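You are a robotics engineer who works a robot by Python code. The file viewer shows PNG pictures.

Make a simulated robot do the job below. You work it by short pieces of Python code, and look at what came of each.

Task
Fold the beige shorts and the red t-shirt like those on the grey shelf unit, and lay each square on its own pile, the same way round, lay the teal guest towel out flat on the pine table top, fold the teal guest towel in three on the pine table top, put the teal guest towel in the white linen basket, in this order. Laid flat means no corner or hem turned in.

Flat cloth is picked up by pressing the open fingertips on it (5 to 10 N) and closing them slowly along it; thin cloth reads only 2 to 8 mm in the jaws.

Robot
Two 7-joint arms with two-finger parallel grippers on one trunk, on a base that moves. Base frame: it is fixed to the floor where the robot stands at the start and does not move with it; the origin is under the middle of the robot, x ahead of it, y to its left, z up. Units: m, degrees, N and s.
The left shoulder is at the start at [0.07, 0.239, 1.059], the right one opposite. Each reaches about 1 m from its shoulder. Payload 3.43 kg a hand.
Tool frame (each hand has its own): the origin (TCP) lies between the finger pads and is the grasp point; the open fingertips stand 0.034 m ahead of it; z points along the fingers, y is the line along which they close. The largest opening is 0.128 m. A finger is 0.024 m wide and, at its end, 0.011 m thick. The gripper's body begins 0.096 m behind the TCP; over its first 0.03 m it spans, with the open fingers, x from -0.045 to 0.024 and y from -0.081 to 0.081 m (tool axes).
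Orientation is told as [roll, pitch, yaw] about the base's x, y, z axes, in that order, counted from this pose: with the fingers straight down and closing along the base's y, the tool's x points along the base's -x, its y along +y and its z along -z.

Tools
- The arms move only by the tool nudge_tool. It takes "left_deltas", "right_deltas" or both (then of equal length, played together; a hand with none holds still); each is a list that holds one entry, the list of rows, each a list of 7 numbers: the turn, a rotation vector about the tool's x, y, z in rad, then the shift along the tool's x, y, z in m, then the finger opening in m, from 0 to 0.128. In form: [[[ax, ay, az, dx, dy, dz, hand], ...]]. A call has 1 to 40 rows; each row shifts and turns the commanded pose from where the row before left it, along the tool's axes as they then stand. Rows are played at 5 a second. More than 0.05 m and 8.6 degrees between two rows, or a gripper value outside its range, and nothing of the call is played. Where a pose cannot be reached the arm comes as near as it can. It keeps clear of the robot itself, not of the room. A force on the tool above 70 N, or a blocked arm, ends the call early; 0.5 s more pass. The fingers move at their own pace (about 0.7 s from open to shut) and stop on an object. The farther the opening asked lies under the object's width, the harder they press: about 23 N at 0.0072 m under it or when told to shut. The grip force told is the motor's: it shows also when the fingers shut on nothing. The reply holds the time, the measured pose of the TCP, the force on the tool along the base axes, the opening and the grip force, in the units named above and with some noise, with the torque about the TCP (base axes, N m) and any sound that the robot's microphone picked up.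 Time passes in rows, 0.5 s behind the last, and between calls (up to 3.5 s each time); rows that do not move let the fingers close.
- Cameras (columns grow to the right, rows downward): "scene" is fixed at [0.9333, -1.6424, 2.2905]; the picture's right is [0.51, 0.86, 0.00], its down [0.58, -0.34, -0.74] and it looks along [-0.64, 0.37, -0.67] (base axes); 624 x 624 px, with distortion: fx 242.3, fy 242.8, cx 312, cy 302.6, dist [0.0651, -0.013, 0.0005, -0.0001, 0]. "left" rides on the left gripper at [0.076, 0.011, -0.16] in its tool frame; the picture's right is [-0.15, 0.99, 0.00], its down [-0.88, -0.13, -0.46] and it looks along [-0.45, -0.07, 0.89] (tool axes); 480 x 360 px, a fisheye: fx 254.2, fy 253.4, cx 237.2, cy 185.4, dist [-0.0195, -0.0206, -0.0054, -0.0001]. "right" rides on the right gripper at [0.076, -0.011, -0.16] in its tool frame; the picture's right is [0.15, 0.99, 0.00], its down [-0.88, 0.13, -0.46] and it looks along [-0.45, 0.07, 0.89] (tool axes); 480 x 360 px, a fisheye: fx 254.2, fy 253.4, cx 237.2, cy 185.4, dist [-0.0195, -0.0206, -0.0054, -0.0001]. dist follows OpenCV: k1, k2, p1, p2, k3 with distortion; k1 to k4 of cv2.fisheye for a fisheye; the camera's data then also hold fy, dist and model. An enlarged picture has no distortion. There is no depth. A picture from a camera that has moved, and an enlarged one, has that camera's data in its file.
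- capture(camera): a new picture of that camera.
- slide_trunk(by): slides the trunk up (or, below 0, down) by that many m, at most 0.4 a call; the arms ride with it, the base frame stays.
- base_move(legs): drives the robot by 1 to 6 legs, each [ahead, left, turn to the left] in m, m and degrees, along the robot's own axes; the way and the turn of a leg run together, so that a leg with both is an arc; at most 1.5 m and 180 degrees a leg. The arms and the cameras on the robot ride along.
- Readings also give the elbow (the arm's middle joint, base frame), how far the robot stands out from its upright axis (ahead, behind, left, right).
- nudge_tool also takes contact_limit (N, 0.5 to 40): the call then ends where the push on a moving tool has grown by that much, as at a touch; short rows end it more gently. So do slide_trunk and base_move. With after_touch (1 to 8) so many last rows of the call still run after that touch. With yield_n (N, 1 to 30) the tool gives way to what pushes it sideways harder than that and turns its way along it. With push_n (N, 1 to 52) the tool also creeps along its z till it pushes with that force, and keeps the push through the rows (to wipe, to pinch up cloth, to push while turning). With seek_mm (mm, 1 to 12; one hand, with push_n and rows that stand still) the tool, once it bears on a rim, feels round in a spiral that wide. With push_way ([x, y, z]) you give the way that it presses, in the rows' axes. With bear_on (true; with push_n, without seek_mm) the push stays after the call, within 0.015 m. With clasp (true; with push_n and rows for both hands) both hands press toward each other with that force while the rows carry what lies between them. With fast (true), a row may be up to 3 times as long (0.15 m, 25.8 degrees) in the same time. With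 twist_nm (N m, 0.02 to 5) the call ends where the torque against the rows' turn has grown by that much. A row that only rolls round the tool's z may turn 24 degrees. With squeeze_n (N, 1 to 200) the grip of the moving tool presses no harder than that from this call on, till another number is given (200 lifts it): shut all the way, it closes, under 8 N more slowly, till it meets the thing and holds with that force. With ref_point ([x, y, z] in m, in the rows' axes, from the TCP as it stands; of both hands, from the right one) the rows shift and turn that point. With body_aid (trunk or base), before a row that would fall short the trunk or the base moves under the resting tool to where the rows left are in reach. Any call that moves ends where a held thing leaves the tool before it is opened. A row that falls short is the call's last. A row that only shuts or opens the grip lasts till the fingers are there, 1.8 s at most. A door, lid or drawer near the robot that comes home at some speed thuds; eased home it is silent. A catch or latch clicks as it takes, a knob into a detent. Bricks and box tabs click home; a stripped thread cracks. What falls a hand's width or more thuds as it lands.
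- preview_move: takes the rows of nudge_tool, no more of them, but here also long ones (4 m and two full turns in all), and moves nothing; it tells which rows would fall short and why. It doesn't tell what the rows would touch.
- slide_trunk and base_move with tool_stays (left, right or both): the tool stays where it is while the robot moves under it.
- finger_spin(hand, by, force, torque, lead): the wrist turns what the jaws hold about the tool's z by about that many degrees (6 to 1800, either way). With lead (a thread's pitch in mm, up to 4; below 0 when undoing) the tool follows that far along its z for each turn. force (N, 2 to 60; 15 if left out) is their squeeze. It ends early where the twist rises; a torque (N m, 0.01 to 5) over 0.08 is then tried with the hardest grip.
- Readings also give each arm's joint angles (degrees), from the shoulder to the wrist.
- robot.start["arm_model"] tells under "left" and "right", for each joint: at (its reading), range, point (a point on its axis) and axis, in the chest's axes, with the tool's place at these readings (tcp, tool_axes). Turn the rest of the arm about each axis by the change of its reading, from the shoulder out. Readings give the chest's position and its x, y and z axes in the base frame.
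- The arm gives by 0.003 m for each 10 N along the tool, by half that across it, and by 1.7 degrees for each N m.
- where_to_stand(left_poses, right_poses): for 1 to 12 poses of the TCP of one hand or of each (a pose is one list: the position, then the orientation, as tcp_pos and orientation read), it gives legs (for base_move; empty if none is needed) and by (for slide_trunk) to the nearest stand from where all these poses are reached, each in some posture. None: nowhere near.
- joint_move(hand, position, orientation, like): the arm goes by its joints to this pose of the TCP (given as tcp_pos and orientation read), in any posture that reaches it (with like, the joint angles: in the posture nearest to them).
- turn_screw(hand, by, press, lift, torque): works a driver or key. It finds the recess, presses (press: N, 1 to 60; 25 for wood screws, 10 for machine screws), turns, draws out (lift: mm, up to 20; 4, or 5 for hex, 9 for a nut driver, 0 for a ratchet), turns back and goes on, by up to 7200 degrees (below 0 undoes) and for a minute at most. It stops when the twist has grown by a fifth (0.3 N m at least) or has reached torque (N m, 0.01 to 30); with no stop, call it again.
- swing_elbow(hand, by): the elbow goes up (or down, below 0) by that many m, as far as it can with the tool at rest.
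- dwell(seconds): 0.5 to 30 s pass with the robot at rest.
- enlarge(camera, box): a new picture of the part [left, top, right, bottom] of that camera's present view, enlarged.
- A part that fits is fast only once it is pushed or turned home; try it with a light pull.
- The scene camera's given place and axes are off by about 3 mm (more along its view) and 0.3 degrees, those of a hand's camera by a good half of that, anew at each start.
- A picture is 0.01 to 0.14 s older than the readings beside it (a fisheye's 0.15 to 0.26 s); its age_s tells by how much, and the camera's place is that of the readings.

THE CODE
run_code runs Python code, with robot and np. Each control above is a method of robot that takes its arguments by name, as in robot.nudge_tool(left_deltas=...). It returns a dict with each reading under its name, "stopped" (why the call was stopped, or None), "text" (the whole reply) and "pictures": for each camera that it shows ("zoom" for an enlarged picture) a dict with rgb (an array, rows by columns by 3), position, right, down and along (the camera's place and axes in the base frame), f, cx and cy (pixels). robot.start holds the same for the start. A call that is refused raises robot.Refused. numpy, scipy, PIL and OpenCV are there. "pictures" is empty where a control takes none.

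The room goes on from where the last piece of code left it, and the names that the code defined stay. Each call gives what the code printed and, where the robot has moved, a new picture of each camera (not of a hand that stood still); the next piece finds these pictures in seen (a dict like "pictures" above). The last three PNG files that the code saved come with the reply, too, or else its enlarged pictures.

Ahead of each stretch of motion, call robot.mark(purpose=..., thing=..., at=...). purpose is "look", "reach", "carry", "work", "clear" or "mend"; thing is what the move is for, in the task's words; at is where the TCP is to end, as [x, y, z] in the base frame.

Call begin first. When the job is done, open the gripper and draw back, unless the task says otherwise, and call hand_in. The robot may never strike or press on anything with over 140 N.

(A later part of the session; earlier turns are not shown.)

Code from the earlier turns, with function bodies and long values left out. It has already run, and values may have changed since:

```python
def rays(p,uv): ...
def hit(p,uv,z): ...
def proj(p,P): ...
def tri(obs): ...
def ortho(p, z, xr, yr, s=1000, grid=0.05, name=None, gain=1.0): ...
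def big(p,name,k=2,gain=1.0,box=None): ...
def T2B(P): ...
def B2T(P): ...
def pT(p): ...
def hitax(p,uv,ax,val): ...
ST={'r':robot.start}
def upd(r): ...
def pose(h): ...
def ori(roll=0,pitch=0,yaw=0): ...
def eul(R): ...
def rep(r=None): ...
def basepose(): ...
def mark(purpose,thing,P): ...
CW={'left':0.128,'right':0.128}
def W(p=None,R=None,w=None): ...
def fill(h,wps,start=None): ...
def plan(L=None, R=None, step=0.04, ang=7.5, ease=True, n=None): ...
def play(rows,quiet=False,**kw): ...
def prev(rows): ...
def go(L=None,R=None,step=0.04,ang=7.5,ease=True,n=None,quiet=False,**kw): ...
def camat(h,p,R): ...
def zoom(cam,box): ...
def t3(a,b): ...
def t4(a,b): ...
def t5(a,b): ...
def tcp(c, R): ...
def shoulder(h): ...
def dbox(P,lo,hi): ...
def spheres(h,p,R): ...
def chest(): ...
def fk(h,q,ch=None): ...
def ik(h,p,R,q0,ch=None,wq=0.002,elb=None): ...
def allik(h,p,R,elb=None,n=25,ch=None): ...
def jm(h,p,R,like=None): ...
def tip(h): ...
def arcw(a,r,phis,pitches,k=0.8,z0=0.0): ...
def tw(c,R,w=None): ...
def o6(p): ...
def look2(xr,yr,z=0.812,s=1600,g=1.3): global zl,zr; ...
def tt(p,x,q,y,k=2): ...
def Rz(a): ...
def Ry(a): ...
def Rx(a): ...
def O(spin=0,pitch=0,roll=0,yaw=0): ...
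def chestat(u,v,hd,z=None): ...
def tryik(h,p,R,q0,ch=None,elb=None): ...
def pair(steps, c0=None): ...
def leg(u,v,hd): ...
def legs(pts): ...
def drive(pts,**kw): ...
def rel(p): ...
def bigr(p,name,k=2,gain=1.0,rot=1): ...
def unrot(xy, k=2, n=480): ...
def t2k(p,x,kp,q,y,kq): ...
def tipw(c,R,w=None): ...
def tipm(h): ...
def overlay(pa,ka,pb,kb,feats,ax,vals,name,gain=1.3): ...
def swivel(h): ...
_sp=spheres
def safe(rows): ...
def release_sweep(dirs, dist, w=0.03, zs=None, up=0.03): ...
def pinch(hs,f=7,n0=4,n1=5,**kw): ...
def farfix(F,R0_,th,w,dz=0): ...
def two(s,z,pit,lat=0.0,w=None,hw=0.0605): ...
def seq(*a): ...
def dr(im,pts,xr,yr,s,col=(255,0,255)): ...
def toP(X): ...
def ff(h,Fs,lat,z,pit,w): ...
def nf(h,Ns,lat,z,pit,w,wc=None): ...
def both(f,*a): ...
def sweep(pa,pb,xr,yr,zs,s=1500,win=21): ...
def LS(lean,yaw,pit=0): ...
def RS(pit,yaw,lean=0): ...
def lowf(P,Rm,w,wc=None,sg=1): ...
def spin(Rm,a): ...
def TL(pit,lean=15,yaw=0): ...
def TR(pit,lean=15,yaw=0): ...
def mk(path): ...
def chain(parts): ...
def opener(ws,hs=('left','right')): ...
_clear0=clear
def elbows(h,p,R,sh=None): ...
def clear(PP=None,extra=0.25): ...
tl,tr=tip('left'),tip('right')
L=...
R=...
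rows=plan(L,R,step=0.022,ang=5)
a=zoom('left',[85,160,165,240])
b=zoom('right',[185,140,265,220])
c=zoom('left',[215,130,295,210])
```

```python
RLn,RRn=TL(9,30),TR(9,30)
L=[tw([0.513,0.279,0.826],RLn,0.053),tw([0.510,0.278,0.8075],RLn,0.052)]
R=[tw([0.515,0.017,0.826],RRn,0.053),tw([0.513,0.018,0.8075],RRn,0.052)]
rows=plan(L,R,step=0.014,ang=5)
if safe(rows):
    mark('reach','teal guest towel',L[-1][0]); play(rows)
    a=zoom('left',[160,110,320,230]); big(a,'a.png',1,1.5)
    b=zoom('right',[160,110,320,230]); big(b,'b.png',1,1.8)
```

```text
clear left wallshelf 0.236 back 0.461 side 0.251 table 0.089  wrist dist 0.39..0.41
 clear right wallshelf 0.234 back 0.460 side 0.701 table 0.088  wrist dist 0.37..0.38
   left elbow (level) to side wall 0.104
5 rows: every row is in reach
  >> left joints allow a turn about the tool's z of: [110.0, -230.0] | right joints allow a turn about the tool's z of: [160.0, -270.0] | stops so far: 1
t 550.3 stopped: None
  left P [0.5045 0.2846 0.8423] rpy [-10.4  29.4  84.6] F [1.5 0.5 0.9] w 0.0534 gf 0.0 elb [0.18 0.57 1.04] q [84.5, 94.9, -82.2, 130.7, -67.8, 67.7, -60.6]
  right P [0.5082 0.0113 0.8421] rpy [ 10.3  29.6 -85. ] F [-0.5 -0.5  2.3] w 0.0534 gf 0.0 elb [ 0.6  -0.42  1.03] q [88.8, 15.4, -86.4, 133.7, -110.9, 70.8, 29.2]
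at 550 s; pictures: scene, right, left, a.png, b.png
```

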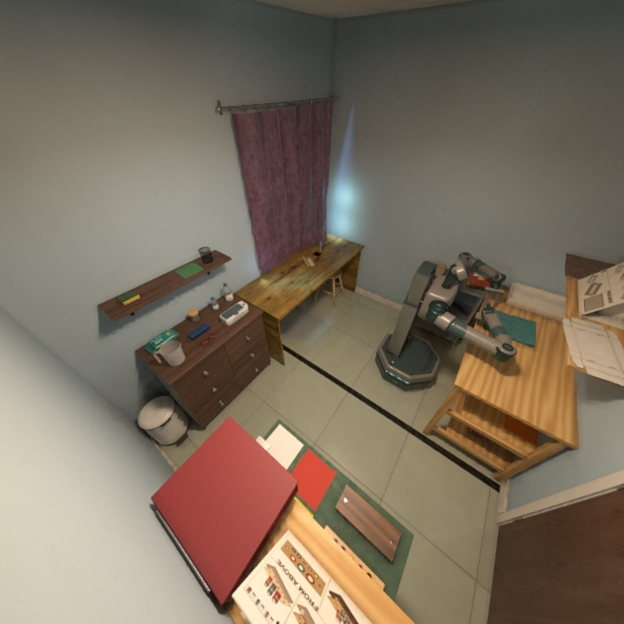

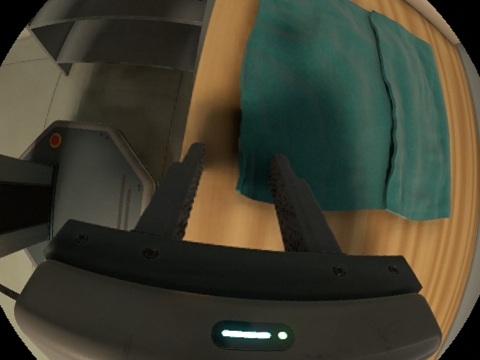

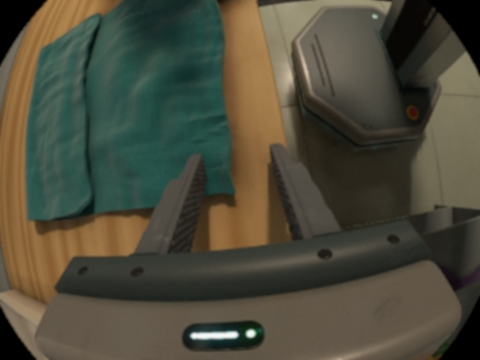

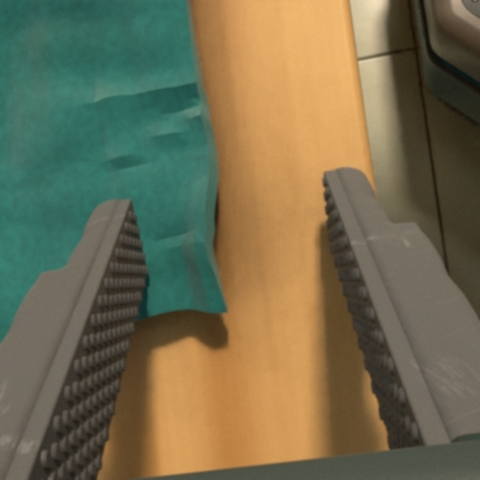

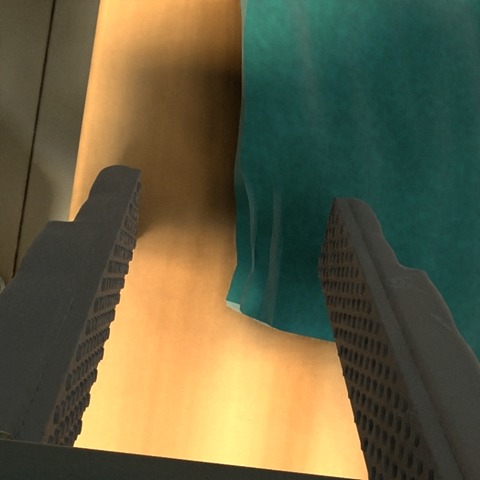

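```python
mark('work','teal guest towel',pose('left')[0])
pinch(('left','right'),f=6,n0=3,n1=3)
print(tip('left'),tip('right'))
a=zoom('left',[160,110,320,230]); big(a,'a.png',1,1.5)
b=zoom('right',[160,110,320,230]); big(b,'b.png',1,1.8)
```

```text
>> left joints allow a turn about the tool's z of: [110.0, -230.0] | right joints allow a turn about the tool's z of: [160.0, -270.0] | stops so far: 1
t 559.1 stopped: None
  left P [0.5057 0.2853 0.8397] rpy [-10.5  29.5  84.6] F [1.  2.4 6.5] w 0.0037 gf 23.0 elb [0.18 0.57 1.04] q [83.7, 94.8, -82.1, 130.4, -67.9, 67.2, -61.1]
  right P [0.509  0.0112 0.8382] rpy [ 10.4  29.8 -85. ] F [0.5 0.6 6.6] w 0.0026 gf 16.8 elb [ 0.6  -0.42  1.02] q [88.2, 15.6, -86.7, 133.7, -111.7, 70.8, 29.1]
[0.5113 0.2787 0.8047] [0.5146 0.0179 0.8032]
at 559 s; pictures: scene, right, left, a.png, b.png
```

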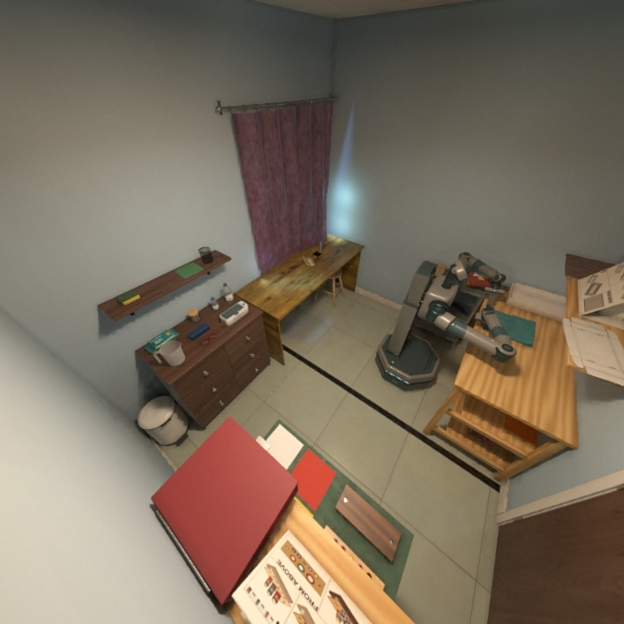

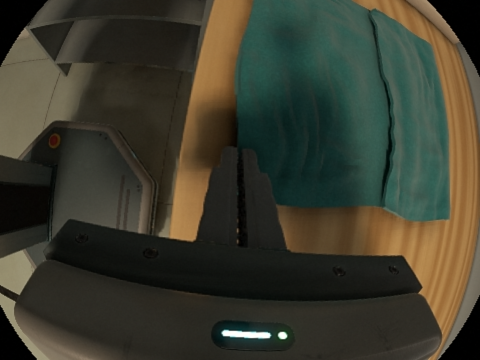

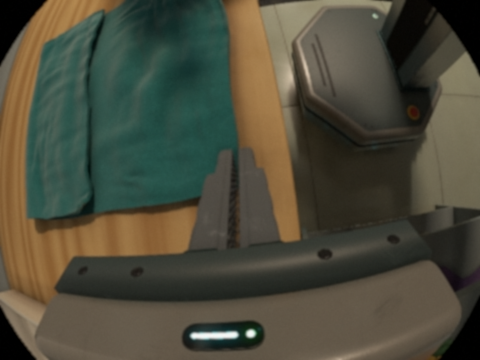

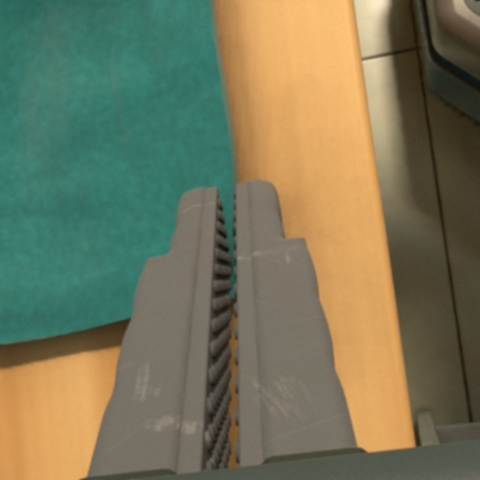

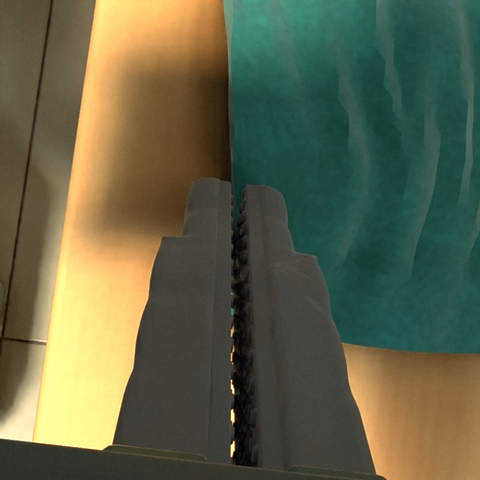

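```python
vc=0.1483
path=[(0.530,0.835,0.130,6,31,0),(0.585,0.885,0.130,0,33,0),(0.665,0.912,0.130,-6,35,0),(0.738,0.897,0.130,-12,35,0),(0.782,0.865,0.130,-16,34,0)]
L,R=mk(path); rows=plan(L,R,step=0.018,ang=4)
if safe(rows):
    mark('work','teal guest towel',L[-1][0]); play(rows)
    look2((0.55,0.95),(-0.06,0.36),z=0.82,s=1600,g=1.3)
    z=zoom('scene',[490,295,570,375]); big(z,'a.png',1)
```

```text
clear left wallshelf -0.010 back 0.146 side 0.239 table 0.086  wrist dist 0.39..0.72
 clear right wallshelf -0.010 back 0.146 side 0.701 table 0.083  wrist dist 0.37..0.70
   left elbow (level) to side wall 0.104
20 rows: every row is in reach
NOT PLAYED
at 559 s; pictures: scene
```

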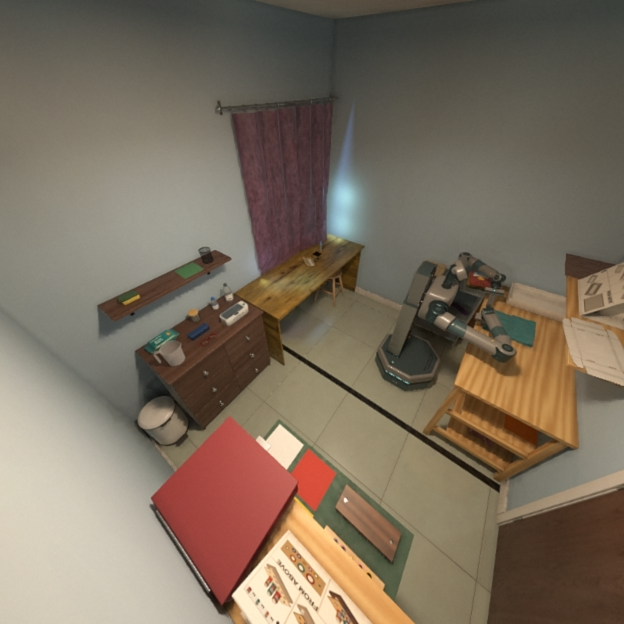

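```python
for path in ([(0.530,0.835,0.130,8,32,0),(0.585,0.885,0.130,6,37,0),(0.665,0.912,0.130,3,42,0),(0.738,0.895,0.130,-2,44,0),(0.782,0.862,0.130,-9,43,0),(0.803,0.835,0.130,-14,40,0)],
             [(0.530,0.835,0.130,8,32,0),(0.585,0.885,0.130,8,36,0),(0.665,0.912,0.130,8,40,0),(0.738,0.895,0.130,4,42,0),(0.782,0.862,0.130,-6,41,0),(0.803,0.835,0.130,-14,38,0)]):
    L,R=mk(path); rows=plan(L,R,step=0.018,ang=4); print(safe(rows))
```

```text
clear left wallshelf 0.023 back 0.136 side 0.205 table 0.086  wrist dist 0.39..0.74
 clear right wallshelf 0.023 back 0.136 side 0.701 table 0.083  wrist dist 0.37..0.70
   left elbow (level) to side wall 0.104
22 rows: every row is in reach
True
 clear left wallshelf 0.023 back 0.135 side 0.212 table 0.086  wrist dist 0.39..0.74
 clear right wallshelf 0.023 back 0.135 side 0.701 table 0.083  wrist dist 0.37..0.70
   left elbow (level) to side wall 0.104
22 rows: every row is in reach
True
at 559 s; pictures: scene
```

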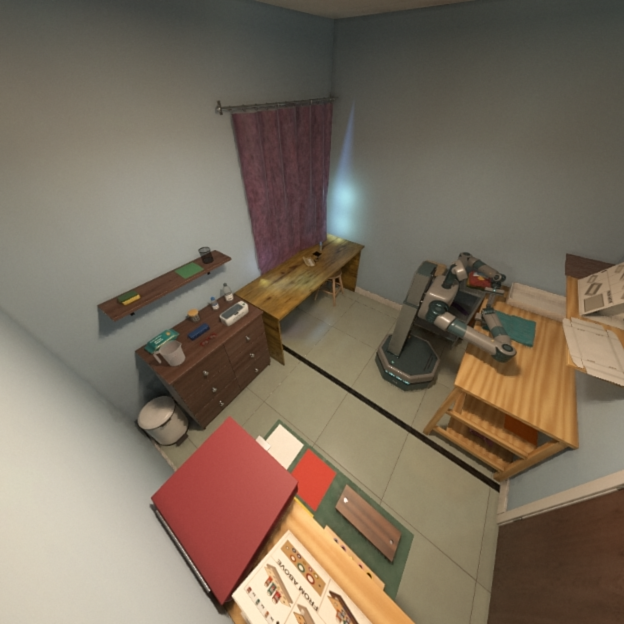

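```python
def handpts(h,p,R):
    pts=[(x,y,z) for x in (-0.045,0.024) for y in np.linspace(-0.081,0.081,5) for z in (-0.096,-0.126)]
    return p+np.array(pts)@R.T
def rimclear(PP=None):
    for h,(P,Q) in (PP or plan.last).items():
        m=9
        for p,Rm in zip(P,Q):
            C,r,d=_sp(h,p,Rm); m=min(m,(dbox(C[:6],(0.605,0.425,0.8),(1.04,0.71,0.89))-r[:6]).min(),dbox(handpts(h,p,Rm),(0.605,0.425,0.8),(1.04,0.71,0.89)).min())
        print('   basket',h,round(m,3))
path=[(0.530,0.835,0.130,8,32,0),(0.585,0.885,0.130,9,37,0),(0.665,0.910,0.130,10,42,0),(0.738,0.892,0.130,6,44,0),(0.782,0.860,0.130,-5,42,0),(0.803,0.835,0.130,-13,37,0)]
L,R=mk(path); rows=plan(L,R,step=0.018,ang=4); print(safe(rows)); rimclear()
L,R=mk(path[:-1]); rows=plan(L,R,step=0.018,ang=4)
if safe(rows):
    mark('work','teal guest towel',L[-1][0]); play(rows)
    look2((0.55,0.95),(-0.06,0.36),z=0.82,s=1600,g=1.3)
    z=zoom('scene',[490,295,570,375]); big(z,'a.png',1)
```

```text
clear left wallshelf 0.033 back 0.136 side 0.205 table 0.086  wrist dist 0.39..0.73
 clear right wallshelf 0.033 back 0.136 side 0.701 table 0.083  wrist dist 0.37..0.70
   left elbow (level) to side wall 0.104
22 rows: every row is in reach
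True
   basket left 0.032
   basket right 0.433
 clear left wallshelf 0.032 back 0.173 side 0.205 table 0.086  wrist dist 0.39..0.69
 clear right wallshelf 0.032 back 0.173 side 0.701 table 0.083  wrist dist 0.37..0.65
   left elbow (level) to side wall 0.104
20 rows: every row is in reach
  >> left joints allow a turn about the tool's z of: [100.0, -270.0] | right joints allow a turn about the tool's z of: [250.0, -140.0] | stops so far: 1
t 563.9 stopped: None
  left P [0.7846 0.2927 0.8909] rpy [ 6.4 41.9 94.3] F [1.5 1.9 1.3] w 0.0025 gf 23.0 elb [0.46 0.47 1.03] q [87.0, 54.1, -77.9, 63.8, -53.8, 93.0, -75.0]
  right P [0.7843 0.0047 0.8918] rpy [ -6.7  41.6 -94.5] F [-1.  -0.3  2.9] w 0.0026 gf 16.9 elb [ 0.6  -0.42  1.  ] q [83.9, 15.7, -73.6, 77.6, -74.6, 68.5, -30.0]
at 564 s; pictures: scene, right, left, o1.png, o2.png, a.png
```

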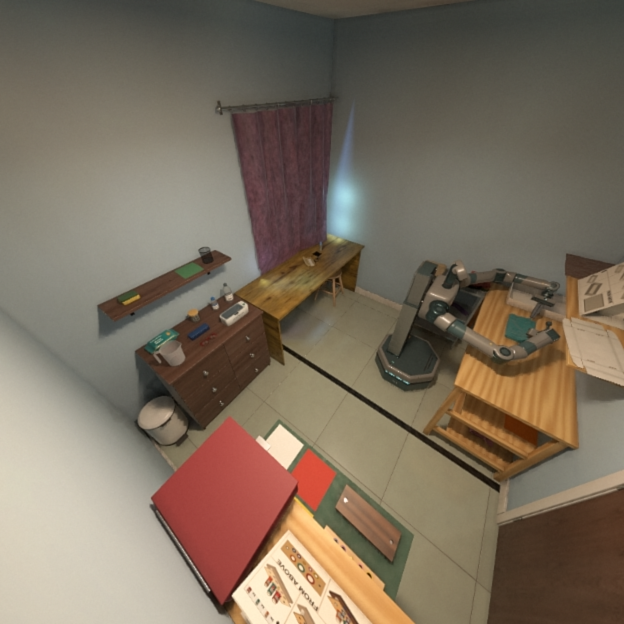

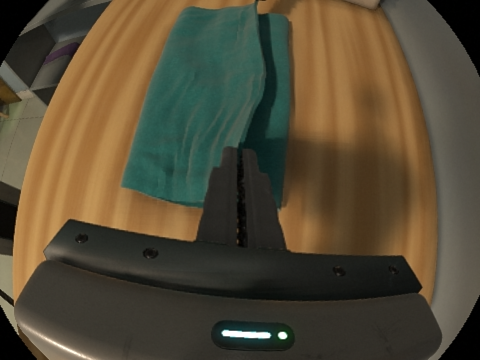

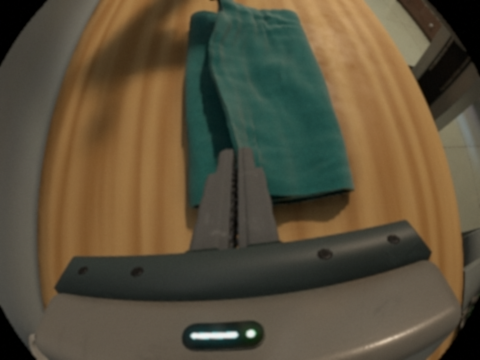

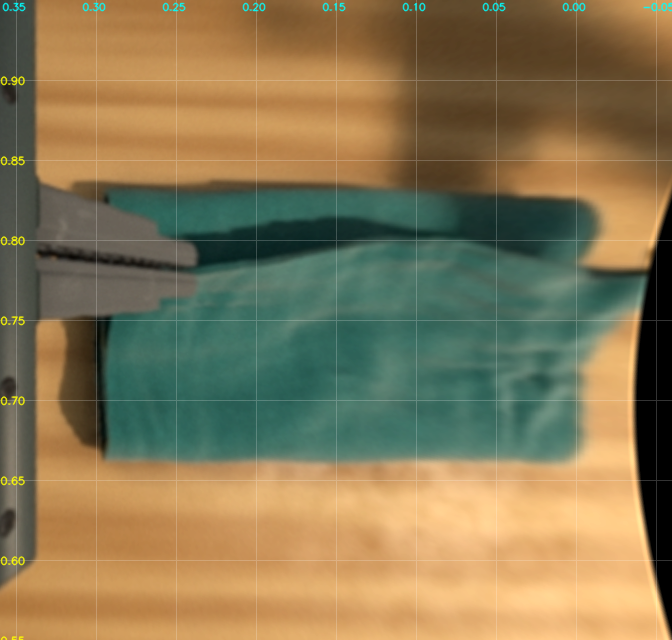

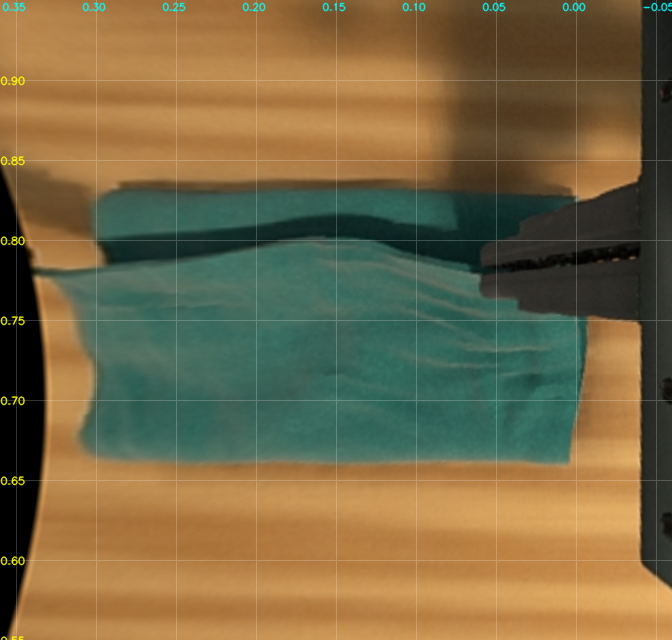

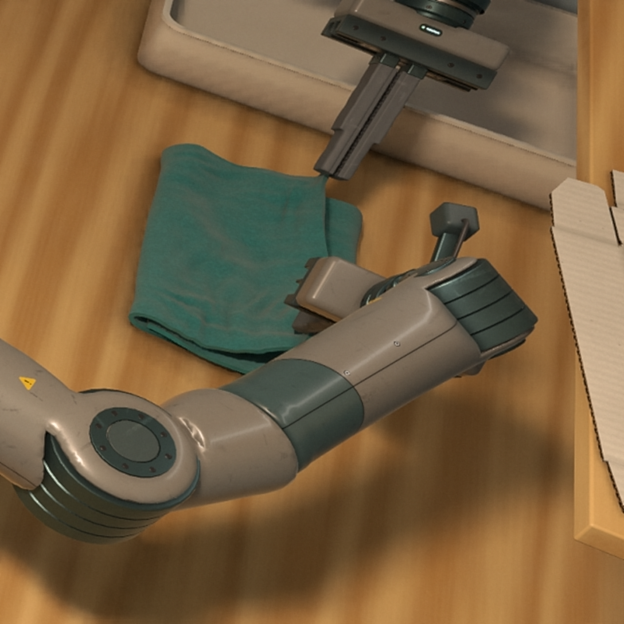

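```python
path=[(0.797,0.847,0.130,-10,39,0),(0.808,0.834,0.130,-14,37,0)]
L,R=mk(path); rows=plan(L,R,step=0.012,ang=4)
if safe(rows):
    rimclear()
    mark('work','teal guest towel',L[-1][0]); play(rows)
    look2((0.55,0.95),(-0.06,0.36),z=0.82,s=1600,g=1.3)
    z=zoom('scene',[490,295,570,375]); big(z,'a.png',1)
```

```text
clear left wallshelf 0.052 back 0.130 side 0.211 table 0.096  wrist dist 0.69..0.74
 clear right wallshelf 0.050 back 0.130 side 0.726 table 0.096  wrist dist 0.64..0.71
   left elbow (level) to side wall 0.206
5 rows: every row is in reach
   basket left 0.03
   basket right 0.445
  >> left joints allow a turn about the tool's z of: [90.0, -260.0] | right joints allow a turn about the tool's z of: [220.0, -130.0] | stops so far: 1
t 565.4 stopped: None
  left P [0.8167 0.2894 0.8668] rpy [ 17.6  35.5 100.7] F [0.9 1.6 1.3] w 0.0025 gf 23.4 elb [0.52 0.41 1.03] q [88.8, 42.3, -82.0, 44.1, -57.4, 103.4, -77.3]
  right P [0.8165 0.007  0.8675] rpy [ -17.    35.6 -100.2] F [-1.3 -0.5  3.4] w 0.0026 gf 16.4 elb [ 0.61 -0.36  1.  ] q [84.8, 7.7, -74.4, 57.7, -69.2, 79.1, -37.5]
at 566 s; pictures: scene, right, left, o1.png, o2.png, a.png
```

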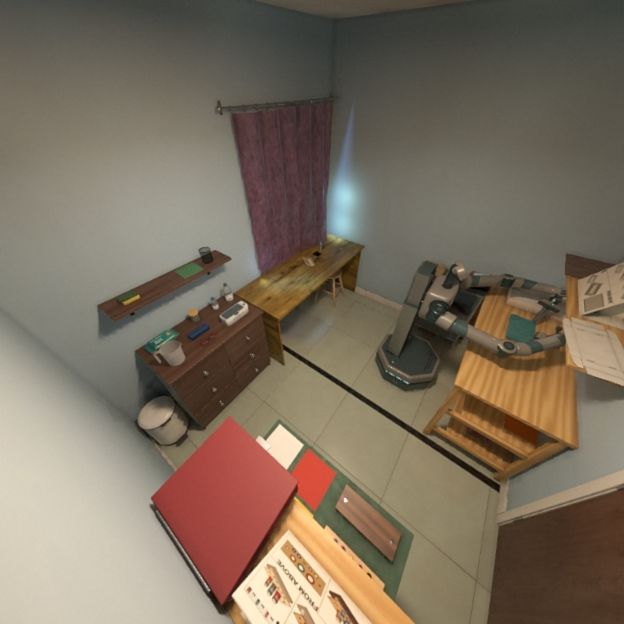

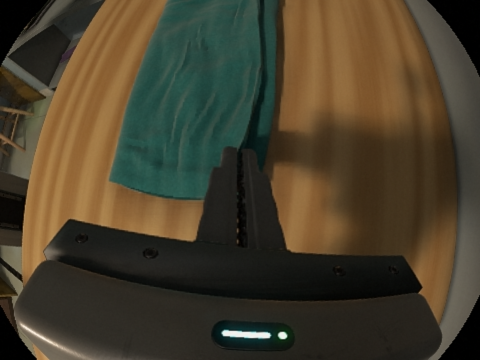

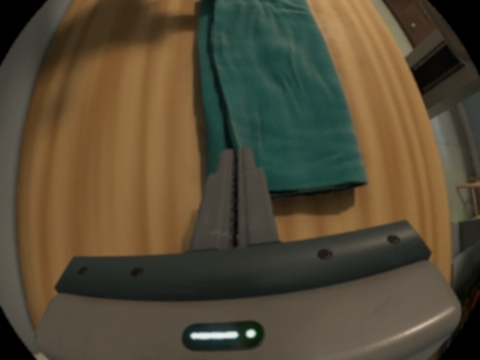

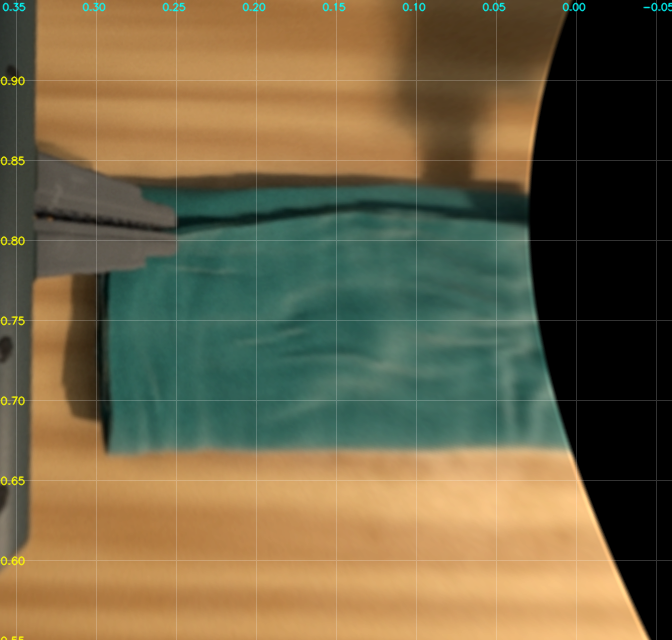

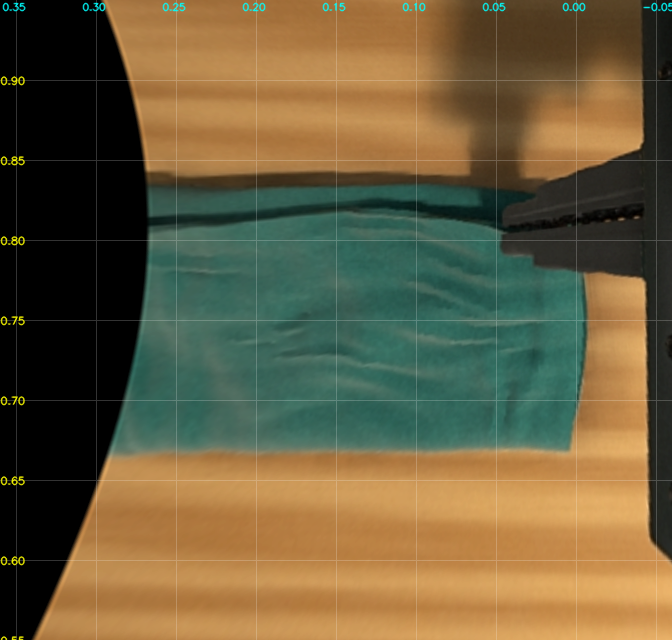

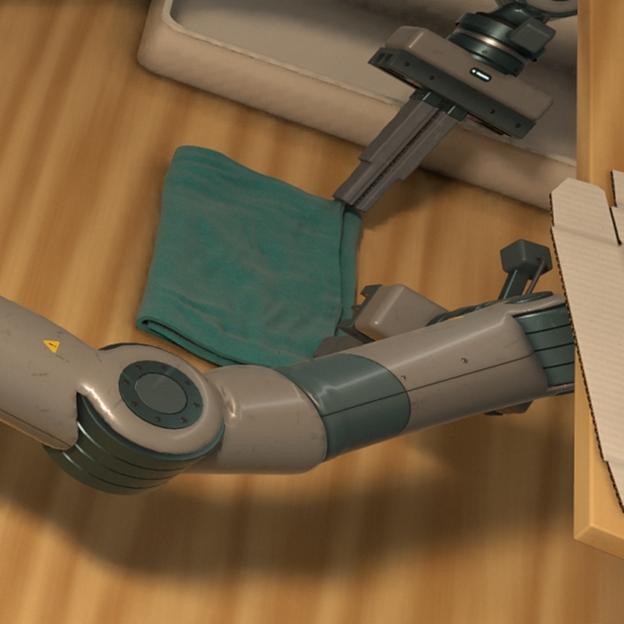

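```python
L=[tw([0.813,vc+0.130,0.833],TL(-14,37))]; R=[tw([0.813,vc-0.130,0.833],TR(-14,37))]
r0=plan(L,R,n=1,ease=False)
# rows after the opening, planned from the pose reached by r0
def plan_from(start,cw,L,R,**kw):
    global pose
    old=pose; oc=dict(CW)
    try:
        pose=lambda h:start[h]
        CW.update(cw); rows=plan(L,R,**kw)
    finally:
        pose=old; CW.update(oc)
    return rows
st={'left':L[0][:2],'right':R[0][:2]}
L2=[tw([0.815,vc+0.137,0.848],TL(-12,37),0.04),tw([0.812,vc+0.125,0.868],TL(-2,38),0.06),tw([0.808,vc+0.105,0.874],TL(6,37),0.072)]
R2=[tw([0.815,vc-0.137,0.848],TR(-12,37),0.04),tw([0.812,vc-0.125,0.868],TR(-2,38),0.06),tw([0.808,vc-0.105,0.874],TR(6,37),0.072)]
r2=plan_from(st,{'left':0.028,'right':0.028},L2,R2,step=0.016,ang=4)
rows=chain([r0,opener([0.0,0.014,0.024,0.028]),r2])
if safe(rows):
    rimclear()
    mark('clear','teal guest towel',L2[-1][0]); play(rows)
    look2((0.55,0.95),(-0.06,0.36),z=0.82,s=1600,g=1.3)
    z=zoom('scene',[490,295,570,375]); big(z,'a.png',1)
```

```text
clear left wallshelf 0.021 back 0.125 side 0.224 table 0.095  wrist dist 0.66..0.74
 clear right wallshelf 0.021 back 0.125 side 0.701 table 0.095  wrist dist 0.64..0.71
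   left elbow (level) to side wall 0.201
12 rows: every row is in reach
   basket left 0.03
   basket right 0.436
  >> left joints allow a turn about the tool's z of: [100.0, -270.0] | right joints allow a turn about the tool's z of: [250.0, -140.0] | stops so far: 1
t 569.2 stopped: None
  left P [0.8038 0.2641 0.9086] rpy [-7.5 36.9 85.6] F [2.  1.4 0.8] w 0.0725 gf 0.1 elb [0.45 0.47 1.04] q [89.8, 55.1, -79.1, 73.2, -59.8, 83.1, -73.3]
  right P [0.8042 0.0324 0.9085] rpy [  7.3  37.1 -85.5] F [ 0.4 -0.6  2.6] w 0.0726 gf 0.0 elb [ 0.61 -0.4   1.03] q [88.3, 12.1, -76.9, 77.1, -82.7, 66.0, -29.0]
at 569 s; pictures: scene, right, left, o1.png, o2.png, a.png
```

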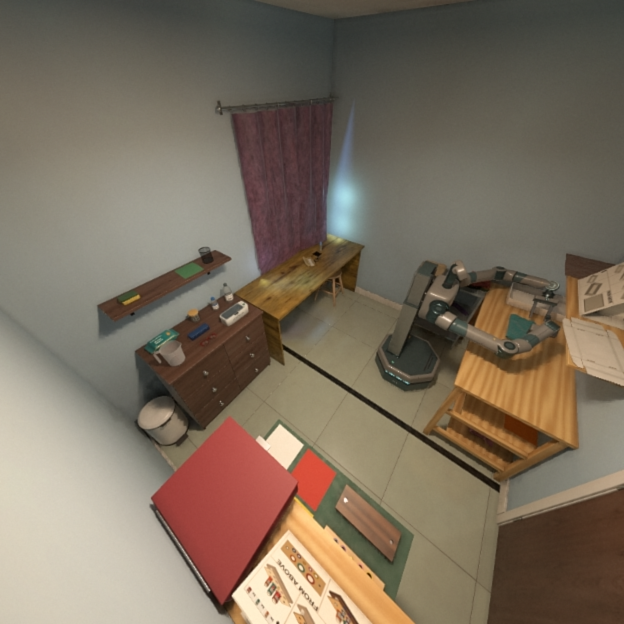

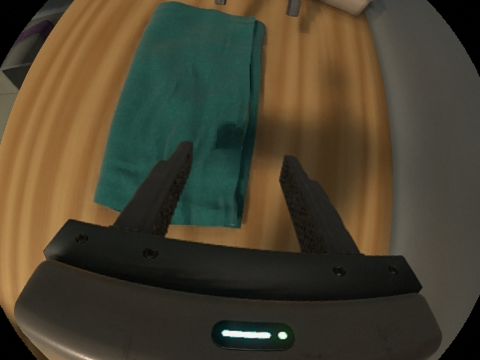

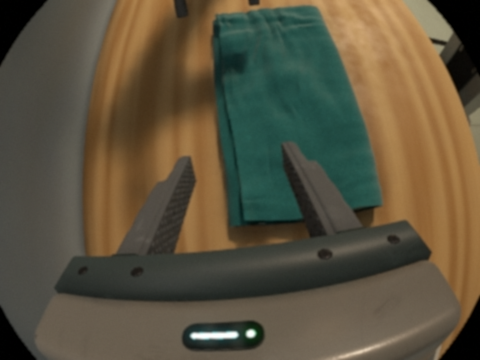

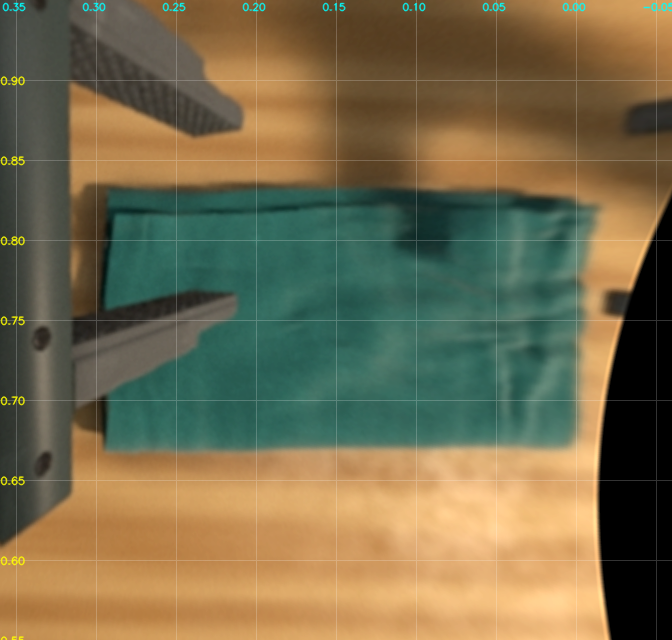

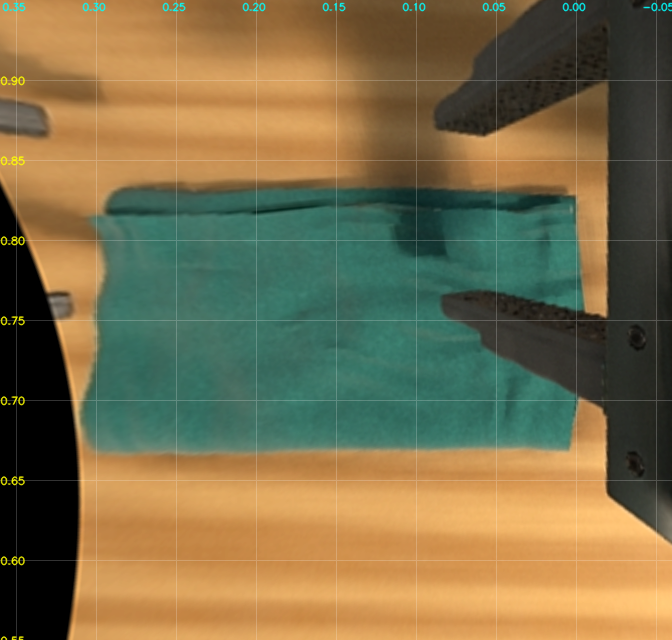

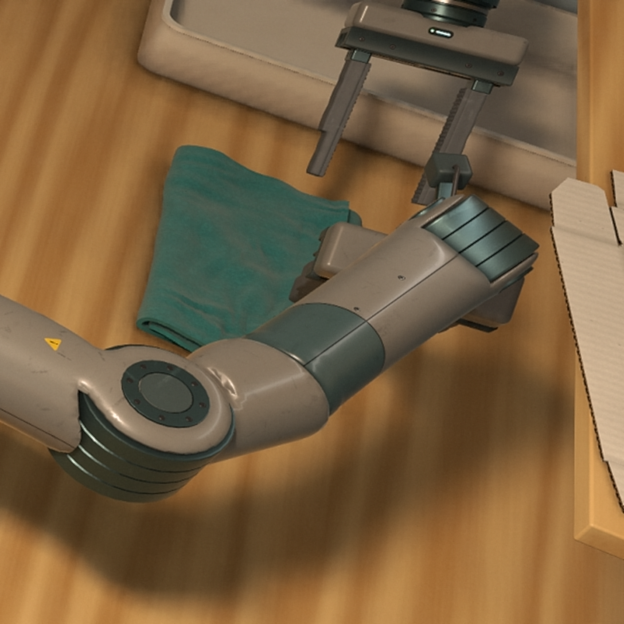

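```python
zb=zoom('scene',[500,278,572,330]); big(zb,'a.png',1.5,1.3)
print(zb['rgb'].shape)
ortho(zb,0.89,(0.55,1.08),(0.35,0.78),s=1500,name='b.png',gain=1.3)
ortho(zb,0.808,(0.55,1.08),(0.35,0.85),s=1500,name='c.png',gain=1.3)
```

```text
(624, 624, 3)
at 569 s; pictures: a.png, b.png, c.png
```

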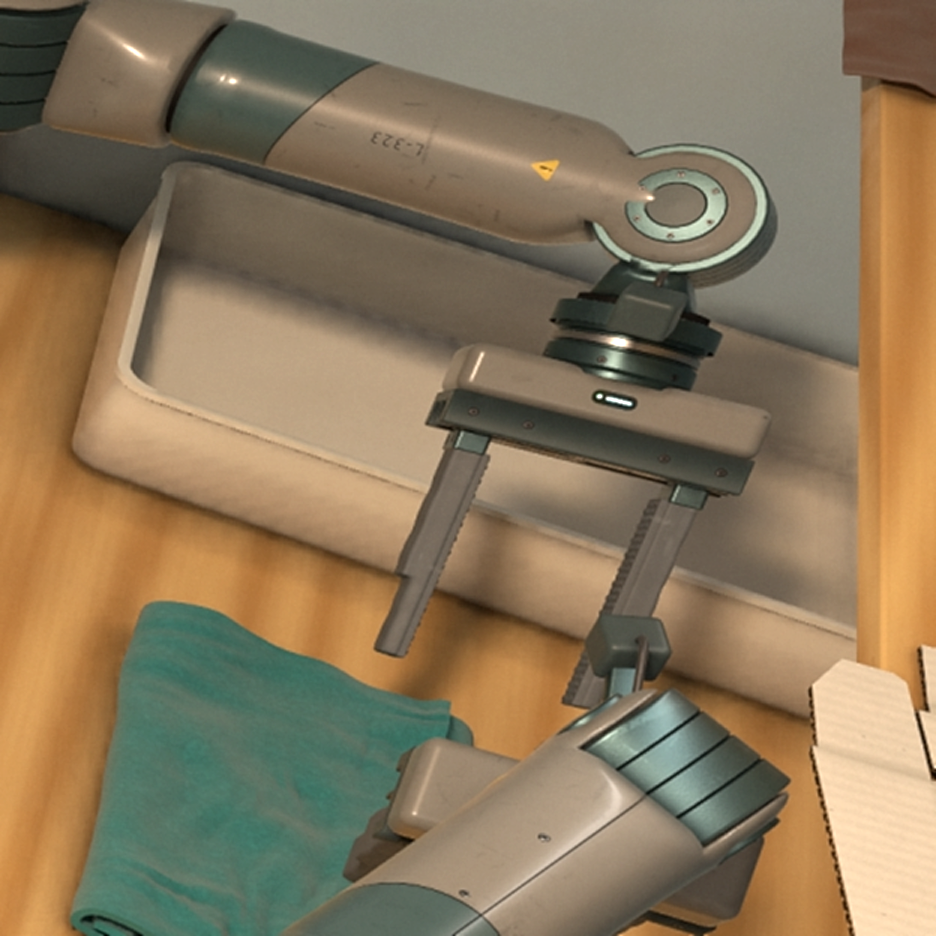

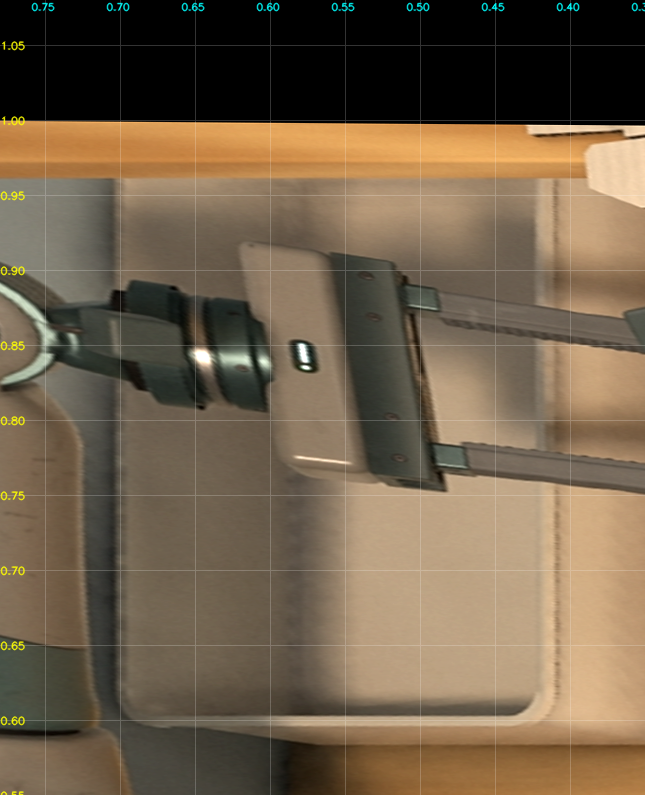

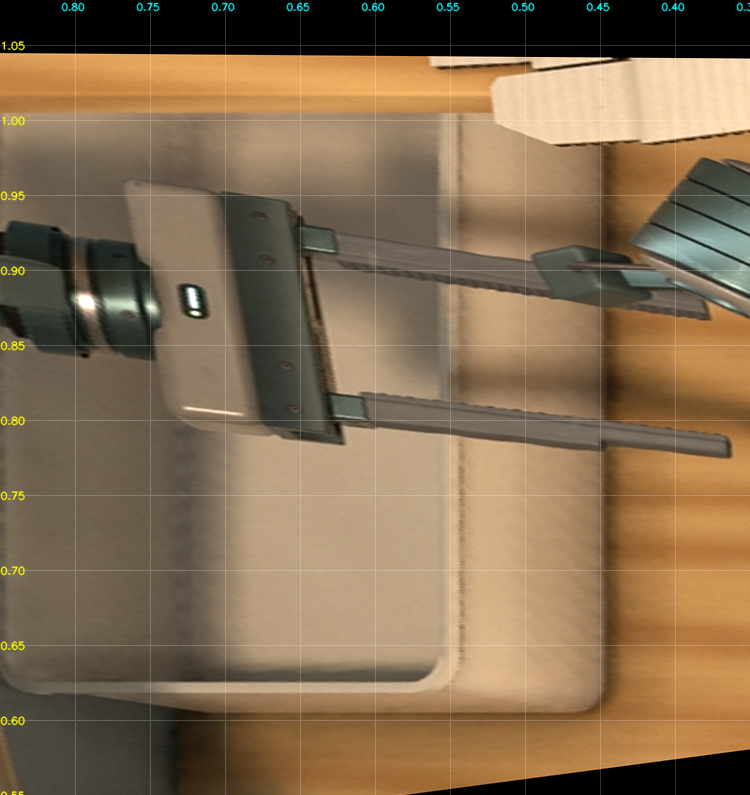

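```python
def pw(c,psi,lp,rp,s=0.09,w=None):
    d=np.array([-np.sin(np.radians(psi)),np.cos(np.radians(psi)),0]); c=np.array(c,float)
    return tipw(c+s*d,TL(lp[0],lp[1],psi),w),tipw(c-s*d,TR(rp[0],rp[1],psi),w)
seqA=[((0.795,0.149,0.808),0,(-12,20),(-12,12)),((0.775,0.149,0.85),0,(5,24),(15,14)),((0.735,0.149,0.91),0,(18,26),(35,12)),((0.71,0.149,0.975),5,(28,28),(52,10)),((0.735,0.19,1.015),30,(33,31),(70,5)),((0.79,0.27,1.03),60,(35,33),(78,0))]
seqB=[seqA[-1],((0.795,0.38,1.033),85,(35,33),(78,0)),((0.795,0.485,1.03),90,(35,33),(78,0)),((0.795,0.49,0.96),90,(32,30),(60,-3)),((0.795,0.535,0.915),90,(28,27),(48,-6)),((0.795,0.59,0.865),90,(20,25),(32,-8)),((0.795,0.62,0.825),90,(8,23),(10,-8))]
def simseq(seq,ch,q,verbose=True):
    for c,psi,lp,rp in seq:
        l,r=pw(c,psi,lp,rp); out=[]; S={}
        for h,(p,Rm,_) in (('left',l),('right',r)):
            qq,e,a,el=ik(h,p,Rm,q[h],ch=ch,wq=0.0005,elb=1.05); q[h]=qq
            sh=ch[0]+ch[1]@np.array([0.067,0.238 if h=='left' else -0.241,0]); C,rr,_=spheres(h,p,Rm); C=C[:6]; rr=rr[:6]; S[h]=(C,rr)
            w=p-0.236*Rm[:,2]; F=np.array([w+(el-w)*f for f in (0.25,0.5,0.75,1)])
            shelf=min((dbox(C,(0.77,-0.545,1.185),(1.1,0.8,1.26))-rr).min(),(dbox(F,(0.77,-0.545,1.185),(1.1,0.8,1.26))-0.06).min())
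            out.append('%s q%s e%.3f elb%s d%.2f shelf%.3f'%(h[0],qq.round(0).astype(int),e,el.round(2),np.linalg.norm(w-sh),shelf))
        (C1,r1),(C2,r2)=S['left'],S['right']; hh=(np.linalg.norm(C1[:,None]-C2[None],axis=2)-r1[:,None]-r2[None]).min()
        print(c,psi,'hh%.3f'%hh); print('    ',out[0]); print('    ',out[1])
    return q
q={h:np.array(ST['r'][h+'_joint angles'],float) for h in ('left','right')}
q=simseq(seqA,chest(),q)
for b in ((0.12,-0.03,20),(0.13,0.04,40)):
    print('base',b); q=simseq(seqA[-1:],chestat(*b),q)
print('base B'); q=simseq(seqB,chestat(0.143,0.102,58),q)
```

```text
(0.795, 0.149, 0.808) 0 hh0.077
     l q[ 93  43 -92  62 -65  95 -68] e0.000 elb[0.52 0.41 1.05] d0.69 shelf0.061
     r q[ 92 -11 -87  36 -74  92 -41] e0.000 elb[ 0.6  -0.22  1.05] d0.75 shelf0.051
(0.775, 0.149, 0.85) 0 hh0.103
     l q[ 92  57 -84  86 -71  82 -62] e0.000 elb[0.45 0.48 1.05] d0.61 shelf0.023
     r q[  91    3  -81   82 -102   82  -13] e0.000 elb[ 0.61 -0.33  1.05] d0.62 shelf0.035
(0.735, 0.149, 0.91) 0 hh0.110
     l q[ 92  67 -76 103 -75  76 -58] e0.000 elb[0.38 0.52 1.05] d0.53 shelf0.051
     r q[  91    3  -77  103 -122   95    1] e0.000 elb[ 0.61 -0.33  1.05] d0.53 shelf0.105
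(0.71, 0.149, 0.975) 5 hh0.120
     l q[ 90  74 -65 115 -79  74 -49] e0.000 elb[0.33 0.54 1.05] d0.47 shelf0.072
     r q[  91    1  -74  114 -137  103   -1] e0.000 elb[ 0.61 -0.32  1.05] d0.48 shelf0.111
(0.735, 0.19, 1.015) 30 hh0.139
     l q[ 88  76 -55 126 -95  80 -18] e0.000 elb[0.31 0.55 1.05] d0.41 shelf0.105
     r q[  91    8  -80  110 -151   72  -15] e0.000 elb[ 0.61 -0.37  1.05] d0.50 shelf0.067
(0.79, 0.27, 1.03) 60 hh0.140
     l q[  88   68  -54  128 -113   99    9] e0.000 elb[0.37 0.53 1.05] d0.40 shelf0.109
     r q[  92    2  -84   76 -128   23  -51] e0.000 elb[ 0.61 -0.32  1.05] d0.65 shelf0.030
base (0.12, -0.03, 20)
(0.79, 0.27, 1.03) 60 hh0.140
     l q[  89   32  -58  118 -122  102   11] e0.000 elb[0.39 0.54 1.05] d0.46 shelf0.109
     r q[  92   38  -85  104 -143   32  -33] e0.000 elb[ 0.68 -0.34  1.05] d0.53 shelf0.030
base (0.13, 0.04, 40)
(0.79, 0.27, 1.03) 60 hh0.140
     l q[  89    2  -60  105 -128  101    8] e0.000 elb[0.37 0.53 1.05] d0.52 shelf0.109
     r q[  96   78  -88  126 -142   33  -30] e0.000 elb[ 0.7  -0.34  1.05] d0.41 shelf0.030
base B
(0.79, 0.27, 1.03) 60 hh0.140
     l q[  89  -22  -61   94 -132   97    4] e0.000 elb[0.34 0.51 1.05] d0.57 shelf0.109
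     r q[  87  118  -78  136 -126   24  -46] e0.000 elb[ 0.63 -0.32  1.05] d0.36 shelf0.030
(0.795, 0.38, 1.033) 85 hh0.140
     l q[  94  -23  -64   88 -136  107   21] e0.001 elb[0.34 0.5  1.08] d0.60 shelf0.085
     r q[  76   96  -69  112  -57   21 -120] e0.000 elb[ 0.74 -0.2   1.05] d0.49 shelf0.027
(0.795, 0.485, 1.03) 90 hh0.140
     l q[  89  -18  -60   85 -143  107   13] e0.000 elb[0.33 0.54 1.05] d0.61 shelf0.075
     r q[  98   80  -92  102  -57   21 -121] e0.000 elb[ 0.79 -0.1   1.05] d0.54 shelf0.030
(0.795, 0.49, 0.96) 90 hh0.095
     l q[  90  -15  -71   85 -135  100   22] e0.000 elb[0.31 0.55 1.05] d0.61 shelf0.079
     r q[ 96  76 -88 101 -83  37 -97] e0.000 elb[ 0.8  -0.07  1.05] d0.54 shelf0.022
(0.795, 0.535, 0.915) 90 hh0.063
     l q[  91  -11  -76   81 -128   92   22] e0.000 elb[0.29 0.58 1.05] d0.63 shelf0.094
     r q[ 93  66 -86  96 -94  49 -88] e0.000 elb[0.81 0.   1.05] d0.57 shelf0.022
(0.795, 0.59, 0.865) 90 hh0.040
     l q[  91   -7  -82   73 -118   81   18] e0.000 elb[0.27 0.6  1.05] d0.66 shelf0.118
     r q[ 92  51 -85  81 -97  65 -88] e0.000 elb[0.8  0.12 1.05] d0.63 shelf0.025
(0.795, 0.62, 0.825) 90 hh0.024
     l q[  91   -5  -86   62 -102   72    9] e0.000 elb[0.26 0.61 1.05] d0.69 shelf0.137
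     r q[  91   31  -83   52 -100   86 -100] e0.000 elb[0.75 0.25 1.05] d0.72 shelf0.029
at 569 s; pictures: none, as the robot has not moved
```

```python
RLp,RRp=TL(-7,22),TR(-7,13)
w=0.060
L=[tw([0.818,0.248,0.842],TL(0,30),0.064),tw([0.820,0.243,0.822],TL(-5,24),0.061),tw([0.820,0.242,0.811],RLp,w)]
R=[tw([0.820,0.050,0.842],TR(0,26),0.064),tw([0.822,0.055,0.822],TR(-5,16),0.061),tw([0.822,0.056,0.811],RRp,w)]
rows=plan(L,R,step=0.014,ang=4)
if safe(rows):
    mark('reach','teal guest towel',L[-1][0]); play(rows)
    a=zoom('left',[150,100,330,235]); big(a,'a.png',1,1.5)
    b=zoom('right',[150,100,330,235]); big(b,'b.png',1,1.9)
```

```text
clear left wallshelf 0.021 back 0.128 side 0.255 table 0.101  wrist dist 0.66..0.69
 clear right wallshelf 0.022 back 0.126 side 0.600 table 0.108  wrist dist 0.64..0.75
   left elbow (level) to side wall 0.201
8 rows: every row is in reach
  >> left joints allow a turn about the tool's z of: [100.0, -250.0] | right joints allow a turn about the tool's z of: [220.0, -130.0] | stops so far: 1
t 572.4 stopped: None
  left P [0.8247 0.2441 0.8466] rpy [ 7.8 22.  93. ] F [0.8 1.1 1.6] w 0.0598 gf 0.1 elb [0.52 0.41 1.04] q [91.2, 42.8, -86.8, 61.7, -68.0, 92.8, -68.4]
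  right P [0.8263 0.0596 0.8465] rpy [ -7.2  12.7 -91.5] F [-0.2 -0.4  1.5] w 0.0596 gf 0.0 elb [ 0.59 -0.22  1.06] q [92.3, -12.1, -85.1, 34.4, -78.7, 89.4, -42.4]
at 572 s; pictures: scene, right, left, a.png, b.png
```

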